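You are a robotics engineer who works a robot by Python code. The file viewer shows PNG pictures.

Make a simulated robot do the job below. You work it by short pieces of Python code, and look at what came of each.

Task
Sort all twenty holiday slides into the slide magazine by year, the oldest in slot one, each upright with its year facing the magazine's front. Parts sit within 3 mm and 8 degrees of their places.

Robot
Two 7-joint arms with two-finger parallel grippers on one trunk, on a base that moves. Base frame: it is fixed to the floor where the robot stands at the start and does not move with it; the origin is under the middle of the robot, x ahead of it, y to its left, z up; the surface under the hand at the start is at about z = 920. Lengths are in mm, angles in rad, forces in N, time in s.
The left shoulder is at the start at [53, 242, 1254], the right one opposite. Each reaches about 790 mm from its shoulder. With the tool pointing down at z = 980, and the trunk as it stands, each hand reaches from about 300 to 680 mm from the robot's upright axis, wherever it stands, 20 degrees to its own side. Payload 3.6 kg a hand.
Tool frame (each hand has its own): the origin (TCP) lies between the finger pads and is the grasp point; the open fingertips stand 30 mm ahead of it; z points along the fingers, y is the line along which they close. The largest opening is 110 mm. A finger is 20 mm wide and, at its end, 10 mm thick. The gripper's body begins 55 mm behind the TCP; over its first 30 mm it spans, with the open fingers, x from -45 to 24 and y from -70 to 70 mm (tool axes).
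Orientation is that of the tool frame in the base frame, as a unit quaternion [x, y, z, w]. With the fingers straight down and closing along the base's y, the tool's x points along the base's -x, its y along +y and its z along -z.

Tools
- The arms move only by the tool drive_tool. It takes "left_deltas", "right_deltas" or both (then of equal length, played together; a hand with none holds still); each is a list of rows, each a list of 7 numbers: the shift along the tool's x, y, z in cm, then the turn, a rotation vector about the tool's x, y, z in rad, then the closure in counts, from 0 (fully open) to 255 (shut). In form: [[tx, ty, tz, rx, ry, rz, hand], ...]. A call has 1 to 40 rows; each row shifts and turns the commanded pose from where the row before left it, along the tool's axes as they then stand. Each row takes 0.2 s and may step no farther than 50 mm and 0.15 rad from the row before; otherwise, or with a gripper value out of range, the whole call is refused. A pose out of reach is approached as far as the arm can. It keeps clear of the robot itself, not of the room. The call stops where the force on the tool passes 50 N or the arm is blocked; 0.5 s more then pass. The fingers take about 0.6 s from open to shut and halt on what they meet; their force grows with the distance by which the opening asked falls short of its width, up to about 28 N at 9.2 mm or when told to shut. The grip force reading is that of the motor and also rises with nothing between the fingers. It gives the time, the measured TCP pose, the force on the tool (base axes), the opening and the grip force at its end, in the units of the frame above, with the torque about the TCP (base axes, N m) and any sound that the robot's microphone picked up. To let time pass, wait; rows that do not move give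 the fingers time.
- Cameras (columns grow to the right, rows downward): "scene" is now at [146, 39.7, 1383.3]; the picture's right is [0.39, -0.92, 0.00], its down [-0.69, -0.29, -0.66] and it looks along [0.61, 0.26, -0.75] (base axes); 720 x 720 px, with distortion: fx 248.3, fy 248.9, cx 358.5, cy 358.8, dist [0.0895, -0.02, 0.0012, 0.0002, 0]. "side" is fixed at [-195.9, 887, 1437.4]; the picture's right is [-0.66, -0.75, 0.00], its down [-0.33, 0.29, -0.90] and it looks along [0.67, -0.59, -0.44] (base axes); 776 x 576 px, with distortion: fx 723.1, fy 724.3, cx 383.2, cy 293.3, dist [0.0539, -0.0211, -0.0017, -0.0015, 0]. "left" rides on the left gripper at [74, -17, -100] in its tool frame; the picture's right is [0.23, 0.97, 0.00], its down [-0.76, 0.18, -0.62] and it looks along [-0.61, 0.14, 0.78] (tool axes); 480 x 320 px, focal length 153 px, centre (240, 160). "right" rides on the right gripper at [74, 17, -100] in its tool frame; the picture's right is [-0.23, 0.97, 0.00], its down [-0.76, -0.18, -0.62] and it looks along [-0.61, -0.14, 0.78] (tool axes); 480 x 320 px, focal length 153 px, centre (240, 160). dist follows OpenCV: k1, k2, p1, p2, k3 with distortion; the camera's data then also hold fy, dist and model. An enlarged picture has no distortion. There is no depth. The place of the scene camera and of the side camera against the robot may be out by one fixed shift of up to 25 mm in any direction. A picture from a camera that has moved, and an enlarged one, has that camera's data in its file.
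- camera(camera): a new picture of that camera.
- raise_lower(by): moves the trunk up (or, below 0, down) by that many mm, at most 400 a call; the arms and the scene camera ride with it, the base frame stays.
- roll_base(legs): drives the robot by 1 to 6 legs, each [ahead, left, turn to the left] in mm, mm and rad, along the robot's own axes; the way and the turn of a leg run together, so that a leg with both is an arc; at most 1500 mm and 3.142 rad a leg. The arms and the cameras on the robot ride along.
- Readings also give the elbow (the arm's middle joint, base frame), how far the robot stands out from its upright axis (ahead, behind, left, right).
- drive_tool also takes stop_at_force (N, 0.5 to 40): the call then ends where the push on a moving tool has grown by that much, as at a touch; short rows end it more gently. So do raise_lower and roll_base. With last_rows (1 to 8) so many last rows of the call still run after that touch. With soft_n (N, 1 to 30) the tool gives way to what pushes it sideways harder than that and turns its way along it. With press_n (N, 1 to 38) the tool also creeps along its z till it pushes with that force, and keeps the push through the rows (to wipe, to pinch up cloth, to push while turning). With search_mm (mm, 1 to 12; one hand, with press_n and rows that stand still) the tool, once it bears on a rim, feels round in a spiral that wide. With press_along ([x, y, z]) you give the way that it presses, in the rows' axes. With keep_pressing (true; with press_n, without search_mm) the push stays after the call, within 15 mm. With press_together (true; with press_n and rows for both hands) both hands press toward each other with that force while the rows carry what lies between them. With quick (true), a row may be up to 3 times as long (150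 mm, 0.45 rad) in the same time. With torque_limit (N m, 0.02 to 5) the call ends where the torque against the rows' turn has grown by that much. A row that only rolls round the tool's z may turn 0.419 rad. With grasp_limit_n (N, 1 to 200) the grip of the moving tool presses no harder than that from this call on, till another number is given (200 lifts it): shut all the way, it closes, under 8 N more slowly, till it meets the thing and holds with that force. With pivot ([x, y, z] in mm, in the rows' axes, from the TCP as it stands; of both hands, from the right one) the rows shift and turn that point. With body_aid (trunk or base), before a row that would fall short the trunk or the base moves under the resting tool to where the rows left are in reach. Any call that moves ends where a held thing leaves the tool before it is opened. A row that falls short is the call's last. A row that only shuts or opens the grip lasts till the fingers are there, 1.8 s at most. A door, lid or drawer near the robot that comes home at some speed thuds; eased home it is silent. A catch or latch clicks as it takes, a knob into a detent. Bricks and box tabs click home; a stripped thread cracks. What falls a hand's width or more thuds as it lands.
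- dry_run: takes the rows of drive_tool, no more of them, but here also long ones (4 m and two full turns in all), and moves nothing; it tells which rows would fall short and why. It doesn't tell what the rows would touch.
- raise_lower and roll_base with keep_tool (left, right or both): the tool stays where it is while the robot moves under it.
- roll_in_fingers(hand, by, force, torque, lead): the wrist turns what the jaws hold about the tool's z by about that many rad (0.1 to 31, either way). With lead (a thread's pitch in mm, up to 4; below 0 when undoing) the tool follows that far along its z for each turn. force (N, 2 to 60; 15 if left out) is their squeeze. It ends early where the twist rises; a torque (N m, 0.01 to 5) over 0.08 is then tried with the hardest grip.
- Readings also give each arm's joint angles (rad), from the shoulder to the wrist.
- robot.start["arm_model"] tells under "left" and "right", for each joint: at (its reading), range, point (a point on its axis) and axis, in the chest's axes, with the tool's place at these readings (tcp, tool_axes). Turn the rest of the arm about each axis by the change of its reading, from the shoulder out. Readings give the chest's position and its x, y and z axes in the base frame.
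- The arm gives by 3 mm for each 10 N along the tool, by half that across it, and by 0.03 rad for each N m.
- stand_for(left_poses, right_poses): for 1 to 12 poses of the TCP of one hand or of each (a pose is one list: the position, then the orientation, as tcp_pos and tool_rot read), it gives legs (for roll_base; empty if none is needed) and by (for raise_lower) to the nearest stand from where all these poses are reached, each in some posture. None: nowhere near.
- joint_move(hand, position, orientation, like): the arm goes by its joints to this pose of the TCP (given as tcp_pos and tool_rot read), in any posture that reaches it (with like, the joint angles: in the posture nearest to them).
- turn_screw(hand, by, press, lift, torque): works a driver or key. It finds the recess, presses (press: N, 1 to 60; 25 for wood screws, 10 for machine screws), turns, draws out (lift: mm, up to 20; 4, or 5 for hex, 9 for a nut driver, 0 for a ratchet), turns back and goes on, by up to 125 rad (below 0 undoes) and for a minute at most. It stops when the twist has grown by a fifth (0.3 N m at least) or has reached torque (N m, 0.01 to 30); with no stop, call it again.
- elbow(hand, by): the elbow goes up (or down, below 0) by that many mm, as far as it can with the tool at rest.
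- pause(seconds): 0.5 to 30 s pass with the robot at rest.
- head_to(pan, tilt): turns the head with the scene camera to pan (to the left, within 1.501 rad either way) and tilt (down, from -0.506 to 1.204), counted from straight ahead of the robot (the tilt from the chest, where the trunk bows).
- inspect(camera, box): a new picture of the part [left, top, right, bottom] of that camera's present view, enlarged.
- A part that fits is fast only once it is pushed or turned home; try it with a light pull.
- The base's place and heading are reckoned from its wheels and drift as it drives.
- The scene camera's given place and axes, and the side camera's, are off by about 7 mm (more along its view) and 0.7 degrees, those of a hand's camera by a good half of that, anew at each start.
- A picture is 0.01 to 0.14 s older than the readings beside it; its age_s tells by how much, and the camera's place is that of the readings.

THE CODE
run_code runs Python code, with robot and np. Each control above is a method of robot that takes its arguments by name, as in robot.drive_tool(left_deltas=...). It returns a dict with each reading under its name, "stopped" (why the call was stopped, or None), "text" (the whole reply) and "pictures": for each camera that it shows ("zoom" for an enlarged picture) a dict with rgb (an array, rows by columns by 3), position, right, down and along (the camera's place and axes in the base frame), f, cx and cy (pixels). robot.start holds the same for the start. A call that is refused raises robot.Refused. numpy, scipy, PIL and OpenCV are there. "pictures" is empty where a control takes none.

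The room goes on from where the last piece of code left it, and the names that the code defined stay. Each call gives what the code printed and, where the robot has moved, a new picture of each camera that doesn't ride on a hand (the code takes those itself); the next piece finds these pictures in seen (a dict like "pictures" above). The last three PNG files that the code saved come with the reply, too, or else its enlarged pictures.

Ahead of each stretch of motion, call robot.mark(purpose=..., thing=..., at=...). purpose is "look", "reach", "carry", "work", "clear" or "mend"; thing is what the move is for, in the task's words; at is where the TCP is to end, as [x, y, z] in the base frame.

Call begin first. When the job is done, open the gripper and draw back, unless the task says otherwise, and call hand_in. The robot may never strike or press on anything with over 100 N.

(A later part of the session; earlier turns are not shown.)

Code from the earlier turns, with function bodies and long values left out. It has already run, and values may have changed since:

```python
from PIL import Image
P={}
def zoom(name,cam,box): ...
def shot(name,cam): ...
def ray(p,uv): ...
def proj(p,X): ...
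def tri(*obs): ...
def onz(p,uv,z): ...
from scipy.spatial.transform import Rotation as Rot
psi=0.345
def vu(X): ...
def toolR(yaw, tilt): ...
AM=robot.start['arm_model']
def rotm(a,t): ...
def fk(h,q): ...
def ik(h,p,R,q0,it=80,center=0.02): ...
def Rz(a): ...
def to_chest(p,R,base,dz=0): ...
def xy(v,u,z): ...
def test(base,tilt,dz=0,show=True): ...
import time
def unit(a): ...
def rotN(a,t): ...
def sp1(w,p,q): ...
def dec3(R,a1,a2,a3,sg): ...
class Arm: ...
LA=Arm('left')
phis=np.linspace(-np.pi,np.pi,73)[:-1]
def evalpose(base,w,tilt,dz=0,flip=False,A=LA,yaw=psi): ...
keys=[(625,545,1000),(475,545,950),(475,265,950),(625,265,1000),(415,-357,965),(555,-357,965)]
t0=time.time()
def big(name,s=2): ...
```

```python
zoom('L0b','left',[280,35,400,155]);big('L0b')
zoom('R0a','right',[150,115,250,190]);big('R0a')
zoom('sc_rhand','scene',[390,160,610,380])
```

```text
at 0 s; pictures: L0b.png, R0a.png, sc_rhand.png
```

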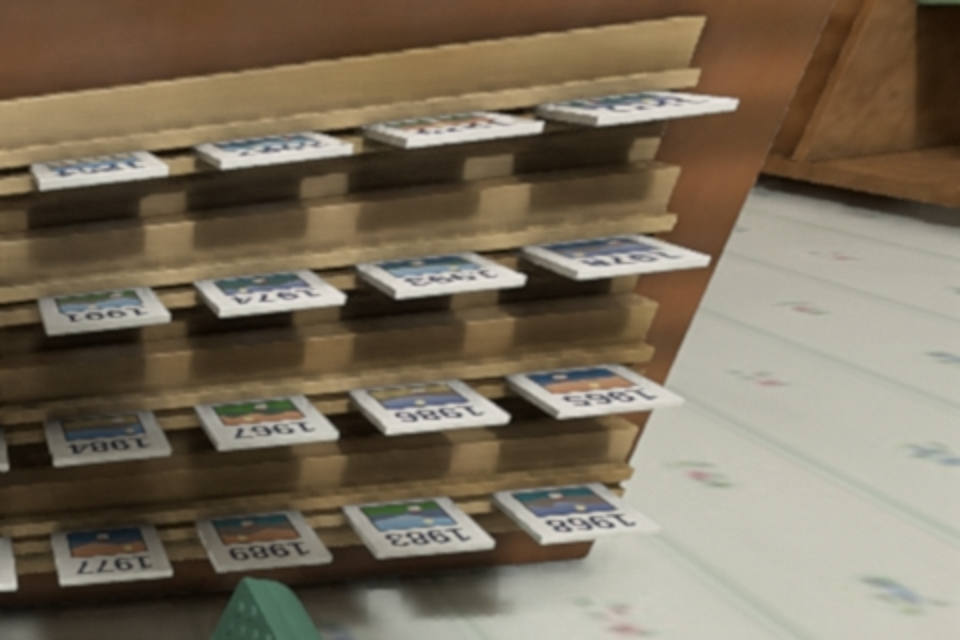

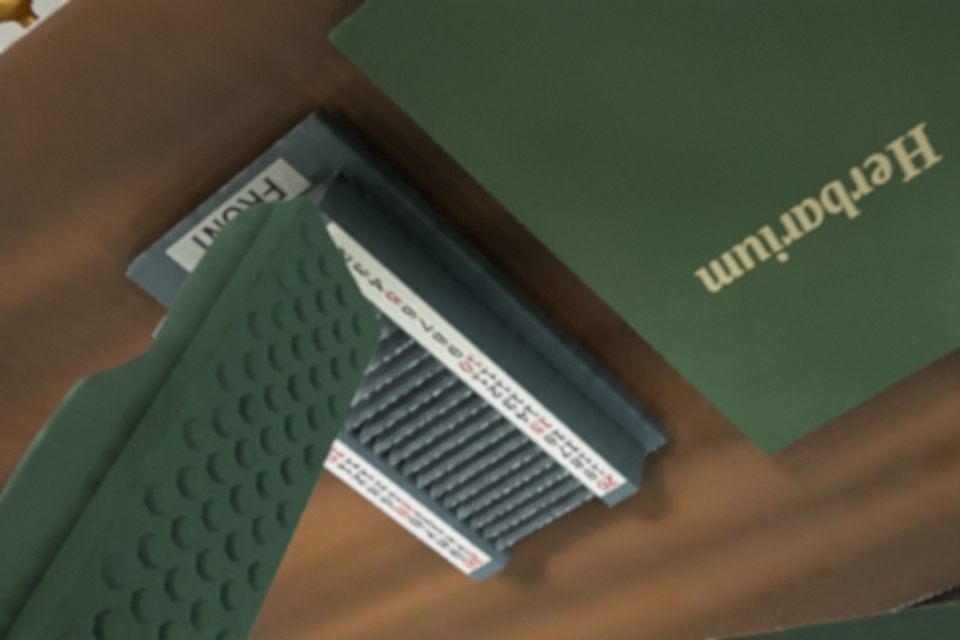

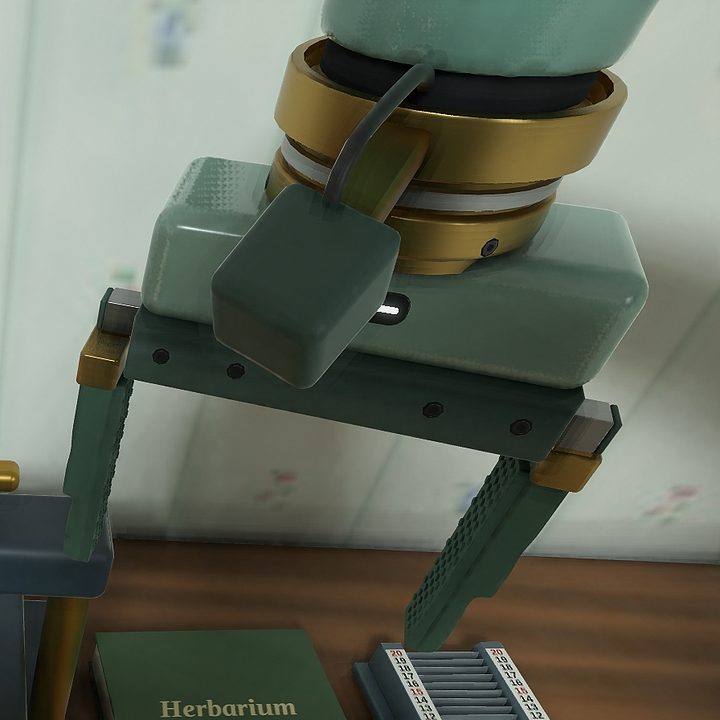

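```python
from scipy.optimize import least_squares
def camof(n):return {'sc':0,'sd':1,'L0':2,'R0':3}[n[:2]]
def corr(p,c):
    R=Rot.from_rotvec(c[3:6]).as_matrix();q=dict(p);q['position']=p['position']+c[:3]
    for k in('right','down','along'):q[k]=R@p[k]
    return q
h=lambda a,b:(a/2-.25,b/2-.25)
known=[('sd_fing',(302,526),(396.8,478.6,1220.8)),('sd_fing',(386,559),(376.8,478.6,1220.8)),('sd_fing',(449,549),(376.8,468.6,1220.8)),
('sc_fing',(598,570),(396.8,348.6,1220.8)),('sc_fing',(540,607),(376.8,348.6,1220.8)),('sc_fing',(223,482),(396.8,468.6,1220.8)),('sc_fing',(155,514),(376.8,468.6,1220.8)),
('sc_rhand',(405,612),(422.2,-50.5,1174.4)),('sc_rhand',(404,650),(402.2,-50.5,1174.4)),('sc_rhand',(88,562),(402.2,59.5,1174.4)),('sc_rhand',(65,557),(402.2,69.5,1174.4)),
('L0z',(134,101),(376.8,358.6,1220.8)),('L0z',(135,132),(396.8,358.6,1220.8)),('L0z',(335,143),(376.8,468.6,1220.8)),('L0z',(322,168),(396.8,468.6,1220.8)),
('R0a',h(310,196),(402.2,-50.5,1174.4)),('R0a',h(385,322),(422.2,-50.5,1174.4))]
for n,uv,X in known:print(n,uv,proj(P[n],X))
# slides: (row,col): list of (image, corner, uv)
RC={68:(3,0),83:(3,1),89:(3,2),77:(3,3),81:(3,4),65:(2,0),86:(2,1),67:(2,2),84:(2,3),72:(2,4),78:(1,0),93:(1,1),74:(1,2),91:(1,3),62:(1,4),71:(0,0),75:(0,1),87:(0,2),64:(0,3),79:(0,4)}
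so=[(68,'sc_rack','FL',(131,191)),(65,'sc_rack','FL',(95,265)),(78,'sc_rack','FL',(56,344)),(71,'sc_rack','FL',(16,428)),(79,'sc_rack','FL',(499,454)),(62,'sc_rack','FL',(525,366)),(72,'sc_rack','FL',(547,284)),(81,'sc_rack','FL',(569,207)),
(68,'sd_r1','BL',(134,228)),(68,'sd_r1','FR',(402,66)),(65,'sd_r1','BL',(382,426)),(65,'sd_r1','FR',(642,251)),
(79,'sd_press','BL',(191,502)),(79,'sd_press','FR',(246,460)),(62,'sd_press','BL',(107,439)),(62,'sd_press','FR',(163,405)),(72,'sd_press','BL',(24,386)),(72,'sd_press','FR',(85,353)),
(71,'sd_rack','BL',(317,502)),(71,'sd_rack','FR',(395,435)),(78,'sd_rack','BL',(227,430)),(78,'sd_rack','FR',(310,369)),(81,'sd_rack','BL',(440,50)),(81,'sd_rack','FR',(492,22))]
for y,a,b in[(79,(347,124),(499,108)),(62,(366,295),(511,281)),(72,(384,450),(523,437)),(81,(400,591),(533,581)),(64,(561,100),(714,83)),(91,(568,275),(716,259)),(84,(577,431),(718,419)),(77,(584,575),(719,564)),(87,(778,75),(935,56)),(74,(776,253),(925,238)),(67,(772,413),(917,399)),(89,(772,558),(910,547))]:
    so+=[(y,'L0a','BR',h(*a)),(y,'L0a','BL',h(*b))]
for y,a,b in[(71,(594,126),(738,110)),(78,(577,280),(710,266)),(65,(557,418),(682,405)),(68,(540,545),(660,532)),(75,(406,150),(542,133)),(93,(396,299),(525,285)),(86,(386,436),(509,423)),(83,(377,559),(495,548))]:
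    so+=[(y,'L0b','BR',h(*a)),(y,'L0b','BL',h(*b))]
free={'pbFL':[('sc_press',(97,604)),('sd_press',(446,538))],'pbFR':[('sc_press',(642,640)),('sd_press',(623,313))],'plFL':[('sc_press',(131,498)),('sd_press',(447,365))],'plFR':[('sc_press',(591,522)),('sd_press',(588,214))],'plBL':[('sd_press',(131,283)),('L0a',h(188,516))],
'LFo':[('sc_mag',(353,460)),('sd_mag2',(389,275)),('R0a',h(331,223))],'LFi':[('sc_mag',(392,460)),('sd_mag2',(405,248))],'RFi':[('sc_mag',(562,458)),('sd_mag2',(481,136))],'RFo':[('sc_mag',(603,458)),('sd_mag2',(494,111))],
'LBo':[('sc_mag',(193,151)),('sd_mag',(126,250)),('R0a',h(626,481))],'LBi':[('sc_mag',(226,151)),('sd_mag',(136,239)),('R0a',h(601,497))],'RBi':[('sc_mag',(371,149)),('sd_mag',(184,187)),('R0a',h(492,561))],'RBo':[('sc_mag',(406,149)),('sd_mag',(193,176)),('R0a',h(470,575))],
'mbFL':[('sc_mag',(316,558)),('R0a',h(314,114))],'mbFR':[('sc_mag',(621,556)),('R0a',h(127,270)),('sd_mag2',(622,248))],'bkFR':[('sc_mag',(263,583)),('sd_mag2',(586,425)),('R0a',h(329,37))],'bkBR':[('sc_mag',(50,115)),('R0a',h(772,454))],
'divF_R':[('sc_mag',(549,463)),('sd_mag2',(476,158))],'railRFbot':[('sc_mag',(564,510)),('sd_mag2',(499,272))]}
yrs=sorted(RC);fn=list(free)
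def slidept(rk,du,y,c):
    r,cc=RC[y];x0,y0,z0,ya,pv,pz,pu,w=rk
    v=np.array([np.cos(ya),np.sin(ya),0]);u=np.array([-np.sin(ya),np.cos(ya),0])
    o=np.array([x0,y0,z0+pz*r])+v*pv*r+u*(-pu*cc+du[yrs.index(y)])
    if c is None:return o
    return o+v*(1.5 if c[0]=='B' else -1.5)+u*(w/2 if c[1]=='L' else -w/2)
def resid(x):
    C=x[:24].reshape(4,6);rk=x[24:32];du=x[32:52];F=x[52:].reshape(-1,3);r=[]
    Q={n:corr(P[n],C[camof(n)]) for n in P}
    for n,uv,X in known:r+=list((proj(Q[n],X)-uv)/4)
    for y,n,c,uv in so:r+=list((proj(Q[n],slidept(rk,du,y,c))-uv)/1.2)
    for i,k in enumerate(fn):
        for n,uv in free[k]:r+=list((proj(Q[n],F[i])-uv)/2)
    r+=list((C[0,:3]+C[1,:3])/2/15)+list((C[0,:3]-C[1,:3])/8)+list(C[:2,3:].ravel()/0.009)+list(C[2:,:3].ravel()/3)+list(C[2:,3:].ravel()/0.005)+list(du/3)+[(rk[7]-50)/.5]
    for a in('LFi','RFi','RFo','LBo','LBi','RBi','RBo'):r.append((F[fn.index(a),2]-F[fn.index('LFo'),2])/.3)
    return np.array(r)
x0=np.r_[np.zeros(24),264,675,965,.33,50,18,70,50,np.zeros(20),np.ravel([tri(*free[k])[0] for k in fn])]
s=least_squares(resid,x0,loss='soft_l1');x=s.x
CC=x[:24].reshape(4,6);rk=x[24:32];du=x[32:52];F=dict(zip(fn,x[52:].reshape(-1,3)))
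print(s.cost,len(s.fun));print(CC[:,:3],CC[:,3:]*57.3);print(rk,rk[3]);print(dict(zip(yrs,du.round(1))))
psi=float(rk[3])
for k in F:print(k,F[k],vu(F[k]))
print('rack',[vu(slidept(rk,du,y,None)) for y in(71,79,68,81)])
print(np.round(s.fun[:34],1))
```

```text
sd_fing (302, 526) [318.05 482.29]
sd_fing (386, 559) [408.36 516.55]
sd_fing (449, 549) [470.59 501.38]
sc_fing (598, 570) [660.5  496.56]
sc_fing (540, 607) [595.3  535.15]
sc_fing (223, 482) [278.07 408.7 ]
sc_fing (155, 514) [205.86 441.21]
sc_rhand (405, 612) [444.36 576.62]
sc_rhand (404, 650) [444.02 613.98]
sc_rhand (88, 562) [125.92 530.69]
sc_rhand (65, 557) [ 99.82 523.86]
L0z (134, 101) [136.87  95.52]
L0z (135, 132) [137.24 129.07]
L0z (335, 143) [334.92 137.59]
L0z (322, 168) [320.45 164.73]
R0a (154.75, 97.75) [181.03 109.44]
R0a (192.25, 160.75) [216.16 175.94]
36.98333365277118 304
[[ 14.06 -10.5    9.28]
 [ 18.3  -14.92   6.99]
 [ -0.77   0.29  -2.82]
 [  5.89   2.61  -2.26]] [[ 0.49  0.08 -0.16]
 [ 0.55  0.38 -0.18]
 [ 0.17  0.31 -0.08]
 [ 0.06 -0.07  0.04]]
[276.76 667.67 982.15   0.33  49.63  17.67  69.7   49.41] 0.3286439928980635
{62: np.float64(-0.2), 64: np.float64(0.2), 65: np.float64(0.0), 67: np.float64(-0.3), 68: np.float64(-0.1), 71: np.float64(-0.0), 72: np.float64(0.0), 74: np.float64(-0.1), 75: np.float64(-0.3), 77: np.float64(-0.0), 78: np.float64(0.2), 79: np.float64(0.3), 81: np.float64(-0.2), 83: np.float64(0.2), 84: np.float64(0.2), 86: np.float64(0.1), 87: np.float64(0.1), 89: np.float64(0.0), 91: np.float64(-0.1), 93: np.float64(0.1)}
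pbFL [297.31 307.55 938.28] [380.66 195.13 938.28]
pbFR [392.98  27.67 938.55] [ 380.88 -100.65  938.55]
plFL [ 326.87  279.53 1018.87] [ 399.59  159.07 1018.87]
plFR [ 400.75   66.59 1018.82] [ 400.79  -66.32 1018.82]
plBL [ 510.76  345.63 1021.32] [ 594.98  162.28 1021.32]
LFo [ 516.52 -173.27  955.55] [ 432.95 -330.71  955.55]
LFi [ 521.8  -184.91  955.51] [ 434.2  -343.44  955.51]
RFi [ 543.47 -235.91  955.62] [ 438.24 -398.69  955.62]
RFo [ 549.24 -248.04  955.5 ] [ 439.79 -412.04  955.5 ]
LBo [ 640.18 -119.48  955.63] [ 567.36 -319.71  955.63]
LBi [ 645.4  -130.96  955.57] [ 568.59 -332.26  955.57]
RBi [ 667.75 -182.28  955.57] [ 573.18 -388.05  955.57]
RBo [ 673.4  -194.36  955.5 ] [ 574.63 -401.3   955.5 ]
mbFL [ 487.33 -169.81  938.4 ] [ 406.44 -318.01  938.4 ]
mbFR [ 531.38 -264.33  931.47] [ 417.63 -421.69  931.47]
bkFR [ 460.82 -147.68  954.  ] [ 388.49 -288.51  954.  ]
bkBR [647.07 -67.96 947.9 ] [ 590.51 -273.17  947.9 ]
divF_R [ 542.23 -233.39  952.78] [ 437.88 -395.92  952.78]
railRFbot [ 547.45 -252.58  925.49] [ 436.63 -415.76  925.49]
rack [array([477.45, 542.6 , 982.15]), array([477.45, 264.09, 982.15]), array([ 626.35,  542.55, 1035.17]), array([ 626.35,  263.68, 1035.17])]
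[-1.6  0.2  0.6  1.2  0.8 -0.5  0.8 -0.7 -1.3  0.3  1.1 -0.8 -0.2 -0.1 -0.1 -0.4 -0.3 -0.2  0.   0.8 -0.7  0.3 -0.1 -0.1 -0.2  0.6 -0.1 -0.2 -0.5  0.3  0.
 -0.8  0.2  0.9]
at 0 s; pictures: none, as the robot has not moved
```

```python
Q={n:corr(P[n],CC[camof(n)]) for n in P}
def T(*o):
    X,e=tri(*[(Q[n],uv) for n,uv in o]);return vu(X),e
print('bar FLT',T(('sc_press',(54,252)),('sd_press',(294,194))))
print('bar BLT',T(('sc_press',(85,189)),('sd_press',(212,176)),('L0a',h(186,418))))
print('bar FLB',T(('sc_press',(74,292)),('sd_press',(292,248))))
print('bar FRT',T(('sc_press',(684,275)),('sd_press',(505,58))))
print('knob base',T(('sc_press',(178,166)),('sd_press',(309,86))))
print('knob top',T(('sc_press',(150,57)),('L0z',(30,138))))
for uv in[(165,290),(178,350),(184,385)]:print('bar edge',[vu(onz(Q['L0a'],h(*uv),z)) for z in(1095,1105)])
for uv in [(20,437),(250,449),(500,467),(719,485),(630,333),(430,326)]:print(uv,vu(onz(Q['sc0'],uv,920)))
print('knob',T(('sc_base',(172,110)),('sd_press',(676,461))),T(('sc_base',(429,130)),('sd_press',(757,337))))
for uv in[(145,360),(210,340),(330,388),(430,457),(475,535)]:print('base',[onz(Q['sc_base'],uv,z)[:2] for z in(50,150,250)])
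def onx(p,uv,xv):
    o,d=ray(p,uv);return o+d*(xv-o[0])/d[0]
tc=np.array([412.2,4.5,1204.4])
for nm,uv,xx in[('body L bot',(142,305),-22),('body R bot',(585,385),-22),('body L top',(160,222),-22),('body R top',(645,300),-22),('rail L',(126,378),-15),('rail R',(548,460),-15),('ring L',(277,100),0),('ring R',(627,110),0),('cam',(303,387),-85),('cam',(213,322),-85),('cam',(393,300),-70)]:
    print(nm,onx(Q['sc_rhand'],uv,tc[0]+xx)-tc)
```

```text
bar FLT (array([ 473.53,  192.94, 1112.77]), [0.7, 0.7])
bar BLT (array([ 520.5 ,  197.3 , 1112.99]), [2.5, 2.3, 3.7])
bar FLB (array([ 474.87,  193.45, 1083.89]), [0.6, 0.6])
bar FRT (array([ 479.84, -102.7 , 1101.89]), [4.9, 4.9])
knob base (array([ 497.52,  131.79, 1146.92]), [0.8, 0.8])
knob top (array([ 498.97,  131.39, 1198.85]), [0.3, 0.3])
bar edge [array([ 493.36,  199.12, 1095.  ]), array([ 490.6 ,  202.16, 1105.  ])]
bar edge [array([ 508.53,  198.26, 1095.  ]), array([ 505.16,  201.34, 1105.  ])]
bar edge [array([ 517.88,  197.31, 1095.  ]), array([ 514.15,  200.43, 1105.  ])]
(20, 437) [343.46 631.04 920.  ]
(250, 449) [338.4  199.16 920.  ]
(500, 467) [ 339.72 -259.29  920.  ]
(719, 485) [ 345.29 -594.43  920.  ]
(630, 333) [ 713.51 -678.58  920.  ]
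(430, 326) [ 716.5  -183.57  920.  ]
knob (array([299.3 ,  62.73, 939.54]), [2.6, 2.6]) (array([ 297.2 , -104.65,  942.18]), [3.2, 3.2])
base [array([122.91, 260.48]), array([125.68, 243.25]), array([128.44, 226.03])]
base [array([185.09, 177.39]), array([183.23, 166.35]), array([181.36, 155.31])]
base [array([205.27, -19.58]), array([201.91, -15.94]), array([198.54, -12.31])]
base [array([ 190.4 , -180.64]), array([ 188.14, -165.01]), array([ 185.88, -149.38])]
base [array([ 138.55, -257.63]), array([ 140.15, -236.26]), array([ 141.75, -214.9 ])]
body L bot [-22.    53.48  77.08]
body R bot [-22.   -53.08  77.07]
body L top [-22.    53.27  98.86]
body R top [-22.   -53.76  98.14]
rail L [-15.    54.62  50.92]
rail R [-15.   -58.05  52.13]
ring L [  0.    34.44 121.98]
ring R [  0.   -36.78 127.26]
cam [-85.    11.7   97.12]
cam [-85.    31.57 106.68]
cam [-70.     0.82 109.91]
at 0 s; pictures: none, as the robot has not moved
```

```python
from scipy.interpolate import CubicSpline, PchipInterpolator
print('right wall',[vu(onz(Q['sc0'],uv,0)) for uv in[(548,537),(590,640),(620,719)]])
ymag=0.41
def pathpts(tilt,g0,g1,zv=1235,vv=570,tv=None,n=16):
    tv=tilt if tv is None else tv
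    W=[(*g0,tilt,psi),(g0[0],g0[1],g0[2]+60,tilt,psi),(0.5*(g0[0]+vv),max(250,0.5*(g0[1]+131)),1170,(tilt+tv)/2,psi),(vv,131,zv,tv,psi+.02),(vv-10,-60,zv-10,tv,psi+.04),(0.5*(g1[0]+vv),-260,1130,(tilt+tv)/2,ymag),(g1[0],g1[1],g1[2]+45,tilt,ymag),(*g1,tilt,ymag)]
    W=np.array(W);s=np.r_[0,np.cumsum(np.linalg.norm(np.diff(W[:,:3],axis=0),axis=1))]
    return PchipInterpolator(s,W)(np.linspace(0,s[-1],n))
def dp(base,pts,flip,dz=0):
    best=None;prev=None;dm=0
    for w in pts:
        o=evalpose(base,w[:3],w[3],dz,flip,yaw=w[4])
        if o is None:return -1,0
        out,E,d=o;dm=max(dm,d)
        ok=(E[:,2]>1150)&~((E[:,0]>400)&(E[:,2]<1270)&(np.abs(E[:,1]-50)<220))
        q=np.vstack([a for a,b in out]);mg=np.concatenate([np.where(ok,b,-1) for a,b in out]);k=mg>0
        if not k.any():return -1,0
        q=q[k];mg=mg[k]
        if prev is not None:
            con=np.abs(q[:,None]-prev[None]).max(2)<0.75
            mg=np.minimum(mg,np.where(con,best[None],-1).max(1))
        prev=q;best=mg
    return best.max(),dm
t0=time.time();allr=[]
for tilt in(0.2,0.4,0.6):
  for flip in(False,):
    rr=[]
    for hd in (0.1,-0.05,-0.2,-0.35,-0.5):
      for ub in range(-160,1,40):
        b=xy(25,ub,0);base=(b[0],b[1],hd)
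        a1,d1=dp(base,pathpts(tilt,(626,543,1027),(568,-361,970),n=22),flip)
        if a1<0:continue
        a2,d2=dp(base,pathpts(tilt,(477,543,974),(440,-371,970),n=22),flip)
        a3,d3=dp(base,pathpts(tilt,(477,264,974),(500,-366,970),n=22),flip)
        rr.append((min(a1,a2,a3),a1,a2,a3,hd,ub,max(d1,d2)))
    rr.sort(reverse=True);print(tilt,flip);print(np.array(rr[:6]))
print(time.time()-t0)
```

```text
right wall [array([ 410.25, -826.05,    0.  ]), array([ 119.36, -839.87,    0.  ]), array([ -51.59, -848.55,    0.  ])]
0.2 False
[]
0.4 False
[[   0.16    0.17    0.16    0.17   -0.05 -120.    589.47]
 [   0.14    0.16    0.14    0.14   -0.2  -120.    589.55]
 [   0.02    0.02    0.08    0.09   -0.05  -80.    596.11]
 [  -1.      0.12    0.14   -1.     -0.2   -40.    595.2 ]]
0.6 False
[[   0.17    0.29    0.18    0.17   -0.05 -160.    599.04]
 [   0.06    0.16    0.17    0.06   -0.05 -120.    566.57]
 [   0.01    0.19    0.13    0.01   -0.2  -120.    568.68]
 [   0.      0.      0.01    0.04    0.1  -120.    581.21]
 [  -1.      0.21    0.07   -1.     -0.2   -80.    548.52]
 [  -1.      0.18    0.14   -1.     -0.2  -160.    602.59]]
15.102903127670288
at 0 s; pictures: none, as the robot has not moved
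```

```python
def q2R(q):return Rot.from_quat(q).as_matrix()
def rows_from(p0,R0,poses,grips):
    rows=[];p=np.array(p0,float);R=R0
    for (p1,R1),g in zip(poses,grips):
        rows.append([*map(float,R.T@(p1-p)/10),*map(float,Rot.from_matrix(R.T@R1).as_rotvec()),float(g)]);p=p1;R=R1
    return rows
def gpose(w):
    R=toolR(w[4],w[3]);return xy(*w[:3])-30*R[:,2],R
def emu(pose,base,dz=0):
    p,R=pose;Rb=Rz(base[2]);return Rb.T@(p-np.array([base[0],base[1],dz]))+np.array([.7,-4.8,0]),Rb.T@R
S=robot.start
def dry(base,ws,dz=0):
    poses=[emu(gpose(w),base,dz) for w in ws]
    L=rows_from(S['left_tcp_pos'],q2R(S['left_tool_rot']),poses,[100]*len(poses))
    Rr=rows_from(S['right_tcp_pos'],q2R(S['right_tool_rot']),[(np.array([250,-400,1150.]),q2R(S['right_tool_rot']))]*len(poses),[0]*len(poses))
    return robot.dry_run(left_deltas=L,right_deltas=Rr)
b=xy(30,-125,0);base=(b[0],b[1],-0.05)
ws=[(540,500,1120,.5,psi)]+list(pathpts(.5,(626,543,1027),(568,-361,970),n=22))
t0=time.time();r=dry(base,ws);print(r,time.time()-t0)
```

```text
{'stopped': None, 'text': 'right hand would fall short: row 1, 2, 3, 4, 5, 6, 7, 8, 9, 10, 11, 12, 13, 14, 15, 16, 17, 18, 19, 20, 21, 22, 23 (row 1: joint 1, 7 at its end (1 is at the shoulder); short by 61.0 mm and 0.0 rad; another posture of the arm reaches the last pose; with body_aid the robot looks for a place from which the rows are in reach)', 'right hand would fall short': 'row 1, 2, 3, 4, 5, 6, 7, 8, 9, 10, 11, 12, 13, 14, 15, 16, 17, 18, 19, 20, 21, 22, 23 (row 1: joint 1, 7 at its end (1 is at the shoulder); short by 61.0 mm and 0.0 rad; another posture of the arm reaches the last pose; with body_aid the robot looks for a place from which the rows are in reach)', 'pictures': {}} 1.756638765335083
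at 0 s; pictures: scene, side
```

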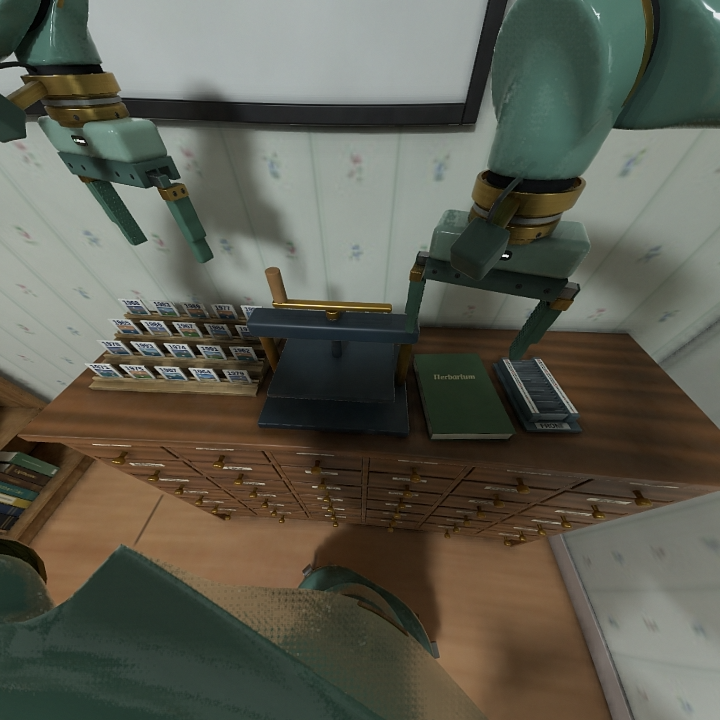

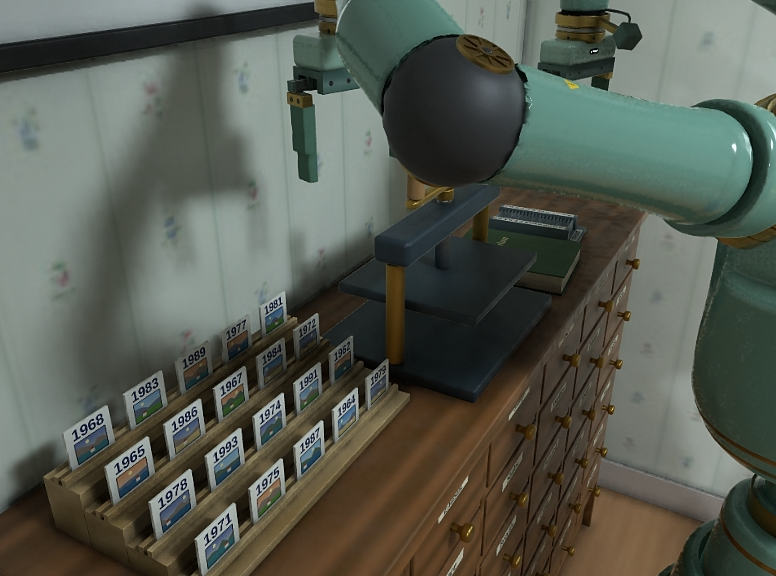

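```python
parkR=(np.array([300,-400,1200.]),toolR(-0.8,0))
def dry(base,ws,dz=0):
    poses=[emu(gpose(w),base,dz) for w in ws]
    L=rows_from(S['left_tcp_pos'],q2R(S['left_tool_rot']),poses,[100]*len(poses))
    Rr=rows_from(S['right_tcp_pos'],q2R(S['right_tool_rot']),[parkR]*len(poses),[0]*len(poses))
    return robot.dry_run(left_deltas=L,right_deltas=Rr)
cor={'BL':(626,543,1027),'FL':(477,543,974),'FR':(477,264,974),'BR':(626,264,1027)}
def trip(tilt,a,m,b,**k):
    return [(540,480,1130,tilt,psi)]+list(pathpts(tilt,cor[a],m,n=18,**k))+list(pathpts(tilt,cor[b],m,n=18,**k))[::-1][1:]
m20=(568,-361,970);m1=(440,-371,970)
t0=time.time()
for tilt,vb,ub,hd in[(.5,30,-125,-.05),(.5,30,-125,-.2),(.4,45,-115,-.05),(.6,30,-135,-.05),(.5,45,-130,0.05)]:
    b=xy(vb,ub,0);base=(b[0],b[1],hd);print('==',tilt,vb,ub,hd)
    for a,m,c in[('BL',m20,'FL'),('FL',m1,'FR'),('FR',m20,'BR'),('BR',m1,'BL')]:
        print(a,c,dry(base,trip(tilt,a,m,c))['text'][:260])
print(time.time()-t0)
```

```text
== 0.5 30 -125 -0.05
BL FL every row is in reach
FL FR every row is in reach
FR BR every row is in reach
BR BL every row is in reach
== 0.5 30 -125 -0.2
BL FL left hand would fall short: row 1 (row 1: joint 1, 5 at its end (1 is at the shoulder); short by 362.0 mm and 0.576 rad; another posture of the arm reaches the last pose; with body_aid the robot looks for a place from which the rows are in reach)
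FL FR left hand would fall short: row 1 (row 1: joint 1, 5 at its end (1 is at the shoulder); short by 362.0 mm and 0.576 rad; another posture of the arm reaches the last pose; with body_aid the robot looks for a place from which the rows are in reach)
FR BR left hand would fall short: row 1, 15, 16, 17, 18, 19, 20, 21, 22, 23, 24 (row 1: joint 1, 5 at its end (1 is at the shoulder); short by 362.0 mm and 0.576 rad; another posture of the arm reaches the last pose; with body_aid the robot looks for a place from wh
BR BL left hand would fall short: row 1 (row 1: joint 1, 5 at its end (1 is at the shoulder); short by 362.0 mm and 0.576 rad; another posture of the arm reaches the last pose; with body_aid the robot looks for a place from which the rows are in reach)
== 0.4 45 -115 -0.05
BL FL every row is in reach
FL FR every row is in reach
FR BR every row is in reach
BR BL every row is in reach
== 0.6 30 -135 -0.05
BL FL every row is in reach
FL FR every row is in reach
FR BR every row is in reach
BR BL every row is in reach
== 0.5 45 -130 0.05
BL FL every row is in reach
FL FR every row is in reach
FR BR every row is in reach
BR BL every row is in reach
11.026295185089111
at 0 s; pictures: scene, side
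```

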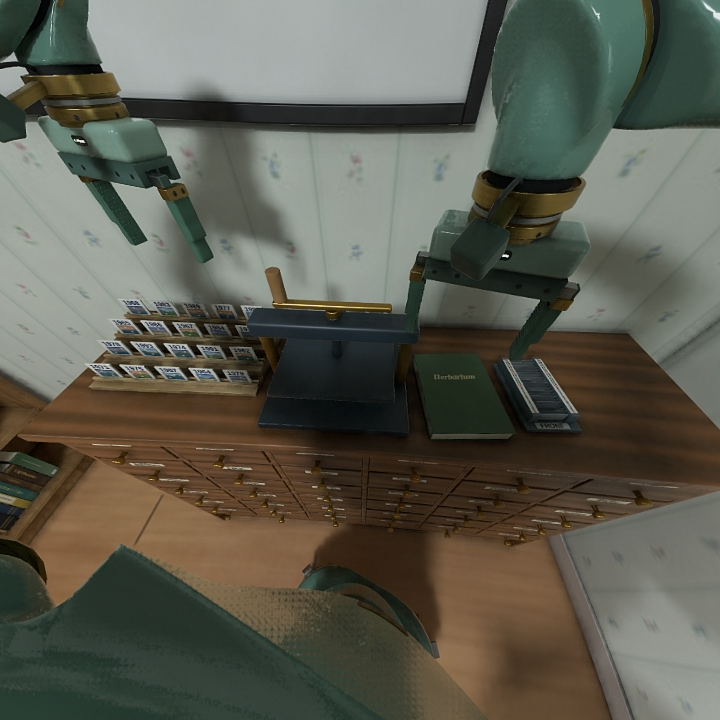

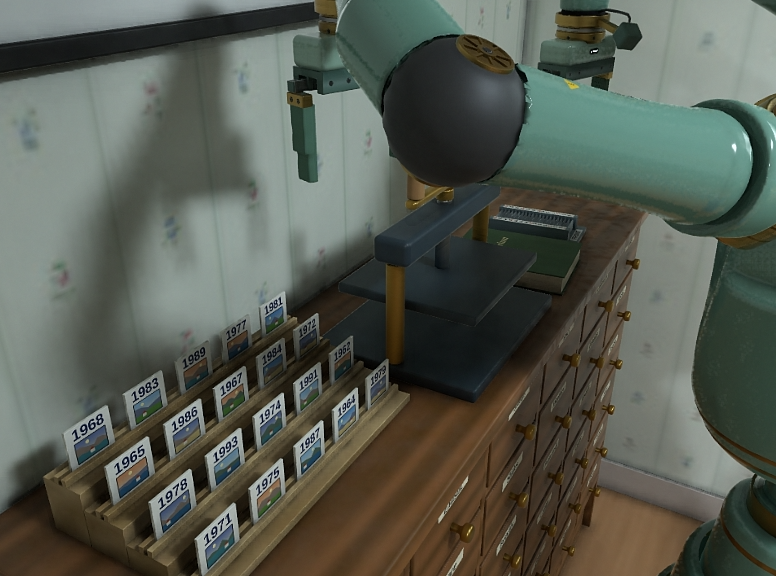

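```python
order=sorted(RC,reverse=True);slot_of={y:i+1 for i,y in enumerate(sorted(RC))}
def G_r(y):r,c=RC[y];return (477+50*r,543-70*c,974+18*r)
def G_m(s):return (440+(s-1)*6.74,-371+(s-1)*.55,970)
def dp2(base,pts,br,dz=0,show=False):
    best=None;prev=None;dm=0;hist=[]
    for w in pts:
        o=evalpose(base,w[:3],w[3],dz,False,yaw=w[4])
        if o is None:return -1,0
        out,E,d=o;dm=max(dm,d)
        q,mg=out[br];k=mg>0.0
        if not k.any():return -1,0
        q=q[k];mg=mg[k];E=E[k]
        if show:
            i=mg.argmax();print(np.round(w[:3]),'d %.0f'%d,'n',k.sum(),'elz %.0f..%.0f'%(E[:,2].min(),E[:,2].max()),q[i],E[i].round(),'%.2f'%mg[i])
        if prev is not None:
            con=np.abs(q[:,None]-prev[None]).max(2)<0.6
            mg=np.minimum(mg,np.where(con,best[None],-1).max(1))
        prev=q;best=mg
    return best.max(),dm
pc,Rc,_,_=to_chest(np.array(S['left_tcp_pos']),q2R(S['left_tool_rot']),(.7,-4.8,0))
out,_,_=LA.sols(pc,Rc,phis);print([np.abs(q-S['left_joint angles']).max(1).min().round(2) for q,m in out])
b=xy(40,-125,0);base=(b[0],b[1],0)
for br in (0,1):
    print('branch',br);print(dp2(base,pathpts(.45,G_r(71),G_m(6),n=24,zv=1215,vv=575),br,show=True))
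```

```text
[np.float64(0.09), np.float64(4.06), np.float64(2.49), np.float64(3.74)]
branch 0
[477. 543. 974.] d 505 n 53 elz 1049..1372 [-0.32  0.84  1.29  1.35  1.62 -1.99  0.01] [ 186.  351. 1078.] 0.83
[ 477.  543. 1026.] d 500 n 50 elz 1070..1403 [ 1.67  0.8   1.67  1.38 -0.52 -1.96 -1.23] [ 433.  260. 1251.] 0.90
[ 479.  534. 1063.] d 492 n 39 elz 1084..1429 [ 1.9   0.77  1.59  1.43 -0.74 -1.87 -1.29] [ 434.  252. 1301.] 0.97
[ 487.  501. 1095.] d 468 n 32 elz 1097..1461 [ 1.96  0.64  1.52  1.56 -0.76 -1.93 -1.27] [ 447.  219. 1323.] 0.94
[ 498.  454. 1124.] d 436 n 29 elz 1113..1492 [ 2.14  0.46  1.53  1.72 -0.98 -1.77 -1.34] [ 446.  172. 1376.] 0.79
[ 511.  400. 1147.] d 405 n 27 elz 1126..1517 [ 2.3   0.27  1.59  1.86 -1.2  -1.58 -1.38] [ 428.  122. 1427.] 0.65
[ 523.  348. 1166.] d 381 n 26 elz 1144..1534 [ 1.84  0.15  1.3   1.97 -0.54 -2.3  -0.91] [ 475.   67. 1314.] 0.54
[ 535.  303. 1181.] d 366 n 24 elz 1164..1540 [-0.53  1.26  1.31  2.03  2.28 -2.37  1.32] [ 236.  392. 1194.] 0.48
[ 550.  256. 1195.] d 358 n 23 elz 1187..1547 [-0.39  1.38  1.13  2.07  2.3  -2.35  1.47] [ 265.  388. 1218.] 0.45
[ 564.  208. 1207.] d 355 n 23 elz 1208..1546 [ 0.36  1.47  0.35  2.08  2.31 -2.34  1.63] [ 300.  376. 1241.] 0.43
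[ 573.  159. 1214.] d 353 n 12 elz 1227..1542 [ 1.47  1.42 -0.79  2.09  2.32 -2.34  1.78] [ 333.  358. 1261.] 0.43
[ 575.  110. 1215.] d 349 n 10 elz 1241..1536 [ 1.76  1.31 -1.1   2.1   2.33 -2.34  1.94] [ 364.  336. 1276.] 0.41
[ 573.   60. 1213.] d 348 n 10 elz 1254..1421 [ 1.85  1.17 -1.22  2.11  2.33 -2.34  2.09] [ 394.  307. 1290.] 0.41
[ 570.   10. 1211.] d 353 n 12 elz 1266..1467 [ 1.89  1.02 -1.3   2.09  2.32 -2.34  2.23] [ 421.  271. 1303.] 0.43
[ 567.  -40. 1207.] d 364 n 13 elz 1279..1490 [ 1.92  0.87 -1.36  2.04  2.3  -2.32  2.33] [ 443.  231. 1316.] 0.47
[ 562.  -88. 1201.] d 379 n 15 elz 1273..1507 [ 1.95  0.72 -1.42  1.98  2.27 -2.28  2.4 ] [ 457.  188. 1328.] 0.53
[ 555. -137. 1188.] d 395 n 17 elz 1281..1524 [ 2.12  0.57 -1.69  1.91  2.19 -1.99  2.34] [ 453.  147. 1374.] 0.61
[ 545. -184. 1170.] d 414 n 18 elz 1270..1516 [ 2.25  0.38 -1.9   1.82  2.17 -1.73  2.3 ] [ 439.   95. 1412.] 0.66
[ 533. -229. 1148.] d 434 n 20 elz 1240..1502 [ 2.17  0.24 -1.87  1.73  2.14 -1.75  2.38] [ 445.   49. 1396.] 0.62
[ 521. -269. 1125.] d 454 n 21 elz 1229..1484 [ 2.04  0.13 -1.79  1.63  2.09 -1.85  2.47] [ 451.    9. 1363.] 0.53
[ 503. -312. 1095.] d 477 n 22 elz 1201..1456 [ 1.86  0.   -1.67  1.51  2.01 -2.01  2.57] [ 450.  -34. 1311.] 0.41
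[ 484. -350. 1060.] d 500 n 22 elz 1150..1410 [ 1.68 -0.13 -1.58  1.38  1.9  -2.12  2.62] [ 436.  -72. 1259.] 0.27
[ 474. -368. 1019.] d 513 n 23 elz 1100..1357 [ 1.56 -0.2  -1.58  1.3   1.77 -2.11  2.6 ] [ 423.  -90. 1224.] 0.20
[ 474. -368.  970.] d 519 n 23 elz 1073..1317 [ 1.44 -0.2  -1.58  1.26  1.61 -2.06  2.56] [ 415.  -89. 1185.] 0.20
(np.float64(0.1860923309314919), np.float64(519.2998869887599))
branch 1
[477. 543. 974.] d 505 n 48 elz 1049..1372 [1.33 0.78 1.76 1.35 1.56 2.06 0.65] [ 425.  257. 1181.] 0.80
[ 477.  543. 1026.] d 500 n 45 elz 1070..1403 [1.67 0.8  1.67 1.38 1.34 1.96 0.63] [ 433.  260. 1251.] 0.90
[ 479.  534. 1063.] d 492 n 35 elz 1084..1429 [1.9  0.77 1.59 1.43 1.21 1.87 0.66] [ 434.  252. 1301.] 0.97
[ 487.  501. 1095.] d 468 n 29 elz 1097..1461 [1.96 0.64 1.52 1.56 1.14 1.93 0.63] [ 447.  219. 1323.] 0.94
[ 498.  454. 1124.] d 436 n 26 elz 1146..1492 [2.14 0.46 1.53 1.72 1.06 1.77 0.7 ] [ 446.  172. 1376.] 0.79
[ 511.  400. 1147.] d 405 n 25 elz 1151..1517 [2.3  0.27 1.59 1.86 1.01 1.58 0.83] [ 428.  122. 1427.] 0.65
[ 523.  348. 1166.] d 381 n 24 elz 1171..1534 [1.84 0.15 1.3  1.97 0.92 2.3  0.55] [ 475.   67. 1314.] 0.54
[ 535.  303. 1181.] d 366 n 23 elz 1178..1540 [1.8  0.02 1.23 2.03 0.85 2.39 0.58] [ 471.   25. 1304.] 0.42
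[ 550.  256. 1195.] d 358 n 22 elz 1202..1547 [ 1.76 -0.11  1.16  2.07  0.79  2.46  0.65] [ 460.  -16. 1295.] 0.29
[ 564.  208. 1207.] d 355 n 20 elz 1224..1546 [ 1.66 -0.21  1.02  2.08  0.66  2.68  0.64] [ 450.  -47. 1266.] 0.18
[ 573.  159. 1214.] d 353 n 9 elz 1256..1542 [ 2.81 -0.3   2.24  2.09  0.77  0.94  1.85] [ 280.  -21. 1524.] 0.10
[ 575.  110. 1215.] d 349 n 8 elz 1276..1536 [ 2.61  1.3  -2.07  2.1  -2.21  1.97 -2.7 ] [ 334.  346. 1332.] 0.30
[ 573.   60. 1213.] d 348 n 9 elz 1272..1421 [ 2.42  1.17 -1.89  2.11 -2.21  1.97 -2.55] [ 366.  317. 1347.] 0.41
[ 570.   10. 1211.] d 353 n 11 elz 1285..1467 [ 2.03  1.03 -1.46  2.09 -2.43  2.21 -2.56] [ 413.  276. 1322.] 0.43
[ 567.  -40. 1207.] d 364 n 12 elz 1297..1490 [ 2.15  0.88 -1.63  2.04 -2.31  2.07 -2.36] [ 427.  238. 1354.] 0.47
[ 562.  -88. 1201.] d 379 n 14 elz 1291..1507 [ 2.14  0.73 -1.65  1.98 -2.29  2.04 -2.24] [ 443.  194. 1366.] 0.53
[ 555. -137. 1188.] d 395 n 16 elz 1300..1524 [ 2.2   0.56 -1.79  1.91 -2.17  1.89 -2.06] [ 444.  147. 1392.] 0.61
[ 545. -184. 1170.] d 414 n 16 elz 1306..1516 [ 2.19  0.4  -1.82  1.82 -2.13  1.83 -1.94] [ 448.   97. 1396.] 0.69
[ 533. -229. 1148.] d 434 n 17 elz 1293..1502 [ 2.11  0.26 -1.79  1.73 -2.18  1.85 -1.89] [ 453.   51. 1380.] 0.66
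[ 521. -269. 1125.] d 454 n 18 elz 1279..1484 [ 1.98  0.14 -1.72  1.63 -2.32  1.94 -1.89] [ 457.   10. 1347.] 0.54
[ 503. -312. 1095.] d 477 n 19 elz 1201..1456 [ 1.86  0.   -1.67  1.51 -2.46  2.01 -1.9 ] [ 450.  -34. 1311.] 0.40
[ 484. -350. 1060.] d 500 n 18 elz 1150..1410 [ 1.74 -0.13 -1.64  1.38 -2.59  2.04 -1.91] [ 435.  -72. 1274.] 0.27
[ 474. -368. 1019.] d 513 n 19 elz 1100..1357 [ 1.67 -0.2  -1.7   1.3  -2.6   1.96 -1.85] [ 423.  -92. 1251.] 0.20
[ 474. -368.  970.] d 519 n 18 elz 1073..1317 [ 1.59 -0.22 -1.77  1.26 -2.6   1.86 -1.78] [ 419.  -95. 1224.] 0.18
(np.float64(-1.0), np.float64(519.2998869887599))
at 0 s; pictures: none, as the robot has not moved
```

```python
TILT=0.45
last=dict(S);cmd={'left':(np.array(S['left_tcp_pos']),q2R(S['left_tool_rot'])),'right':(np.array(S['right_tcp_pos']),q2R(S['right_tool_rot']))}
def cnt(mm):return 255*(1-mm/110.)
def meas(r=None,hd='left'):
    r=r or last;return np.array(r[hd+'_tcp_pos']),q2R(r[hd+'_tool_rot'])
def ease(n):t=np.arange(1,n+1)/n;return t*t*(3-2*t)
def line(a,b,n):
    rv=Rot.from_matrix(a[1].T@b[1]).as_rotvec()
    return [(a[0]+(b[0]-a[0])*s,a[1]@Rot.from_rotvec(rv*s).as_matrix()) for s in ease(n)]
b=xy(35,-110,0);BASE=(b[0],b[1],-0.05)
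hov=gpose((515,473,1075,TILT,psi))
pre=emu(hov,BASE);print(vu(pre[0]),np.linalg.norm(pre[0]-cmd['left'][0]))
n=14
Lp=line(cmd['left'],pre,n);Rp=line(cmd['right'],parkR,n)
Lr=rows_from(*cmd['left'],Lp,cnt(110)+(cnt(60)-cnt(110))*ease(n));Rr=rows_from(*cmd['right'],Rp,[0]*n)
print(np.linalg.norm(np.array(Lr)[:,:3],axis=1).max(),np.linalg.norm(np.array(Rr)[:,:3],axis=1).max())
d=robot.dry_run(left_deltas=Lr,right_deltas=Rr)['text'];print(d)
for a,m,c in[('BL',m20,'FL'),('FL',m1,'FR'),('FR',m20,'BR'),('BR',m1,'BL')]:
    print(a,c,dry(BASE,[(515,473,1075,TILT,psi)]+trip(TILT,a,m,c,zv=1215,vv=575)[1:])['text'][:260])
if d.startswith('every'):
    robot.mark(purpose='reach',thing='slide 1993',at=list(map(float,hov[0])))
    last=robot.drive_tool(left_deltas=Lr,right_deltas=Rr);cmd['left']=pre;cmd['right']=parkR
    print(last['text']);print(meas()[0]-pre[0],Rot.from_matrix(pre[1].T@meas()[1]).as_rotvec()*57.3)
```

```text
[ 436.34  600.84 1102.01] 371.2686654730437
3.9508181602816577 4.4672139740056265
every row is in reach
BL FL every row is in reach
FL FR every row is in reach
FR BR every row is in reach
BR BL every row is in reach
t: 3.3
left_tcp_pos: [219.4, 710.2, 1100.7]
left_tool_rot: [-0.185, 0.957, 0.041, 0.22]
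left_force: [0.5, 0.2, 0.2]
left_ft_torque: [0.01, 0.01, -0.01]
left_opening: 59.9
left_grip_force: 0.0
left_joint angles: [2.59, 2.201, -1.761, 1.663, 1.904, -2.15, 0.522]
left_elbow: [-38.6, 509.4, 1123.1]
right_tcp_pos: [298.0, -401.7, 1199.7]
right_tool_rot: [0.391, 0.92, 0.001, 0.0]
right_force: [0.1, -0.6, -0.9]
right_ft_torque: [-0.01, 0.01, -0.04]
right_opening: 110.1
right_grip_force: 0.1
right_joint angles: [2.538, 1.555, -1.937, 2.208, -2.283, 2.576, -2.665]
right_elbow: [82.4, -553.2, 1273.2]
left joints allow a turn about the tool's z of: [3.665, -2.618]
right joints allow a turn about the tool's z of: [5.585, -0.349]
trunk travel left (down, up): [-369.0, 394.0]
robot x, y, heading: [0.7, -4.8, -0.0]
stands out: [356.0, 284.0, 762.0, 619.0]
chest position: [33.3, 0.1, 1254.5]
chest axes: [[0.9956, 0.0, -0.0933], [0.0, 1.0, 0.0], [0.0933, 0.0, 0.9956]]
head pan, tilt: [0.403, 0.846]
[ 0.34  0.68 -1.31] [ 0.09 -0.08 -0.21]
at 3 s; pictures: scene, side
```

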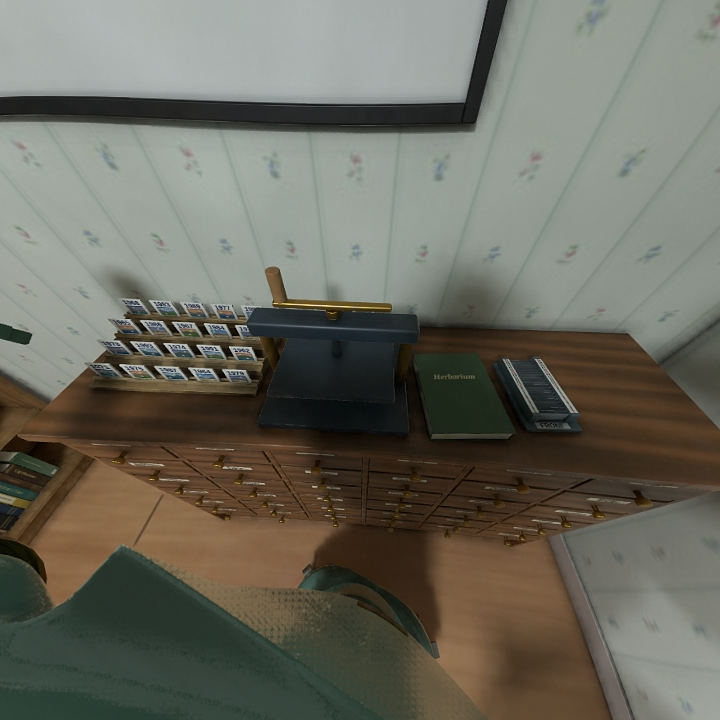

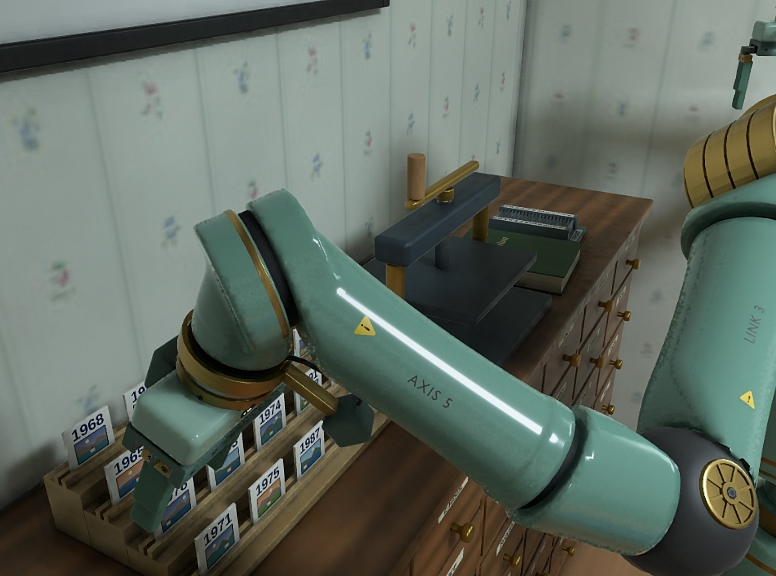

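```python
ST={}
def keep(name):ST[name]=dict(p=meas()[0],R=meas()[1],op=last['left_opening'])
zoom('sc_mag1','scene',[480,345,595,440]);zoom('sd_mag3','side',[485,185,595,267])
shot('L1','left');keep('L1');zoom('L1a','left',[60,40,300,200]);keep('L1a')
robot.mark(purpose='reach',thing='slide 1993',at=list(map(float,hov[0])))
last=robot.roll_base(legs=[[70,-86.3,-0.05]]);print(last['text'])
print(vu(meas()[0]),vu(hov[0]))
shot('L2','left');keep('L2');big('L2');big('L1a')
Image.fromarray(P['sc_mag1']['rgb']).save('sc_mag1.png')
```

```text
t: 5.2
left_tcp_pos: [318.6, 610.1, 1099.6]
left_tool_rot: [-0.163, 0.961, 0.036, 0.22]
left_force: [-0.1, 0.4, -0.1]
left_ft_torque: [-0.05, 0.0, 0.0]
left_opening: 59.9
left_grip_force: 0.1
left_joint angles: [2.592, 2.201, -1.761, 1.665, 1.902, -2.15, 0.524]
left_elbow: [52.6, 423.1, 1122.6]
right_tcp_pos: [346.0, -503.3, 1200.8]
right_tool_rot: [0.412, 0.911, 0.001, -0.001]
right_force: [0.4, 0.0, 1.0]
right_ft_torque: [-0.04, -0.04, -0.01]
right_opening: 110.1
right_grip_force: 0.0
right_joint angles: [2.538, 1.553, -1.937, 2.208, -2.283, 2.576, -2.665]
right_elbow: [125.9, -645.5, 1275.3]
trunk travel left (down, up): [-368.0, 395.0]
robot x, y, heading: [67.6, -86.3, -0.047]
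stands out: [356.0, 324.0, 762.0, 618.0]
chest position: [101.1, -91.0, 1254.9]
chest axes: [[0.9946, -0.0459, -0.093], [0.046, 0.9989, -0.0007], [0.093, -0.0036, 0.9957]]
head pan, tilt: [0.403, 0.846]
[ 498.46  474.62 1099.6 ] [ 501.95  473.   1102.01]
at 5 s; pictures: scene, side, L2.png, L1a.png, sc_mag1.png
```

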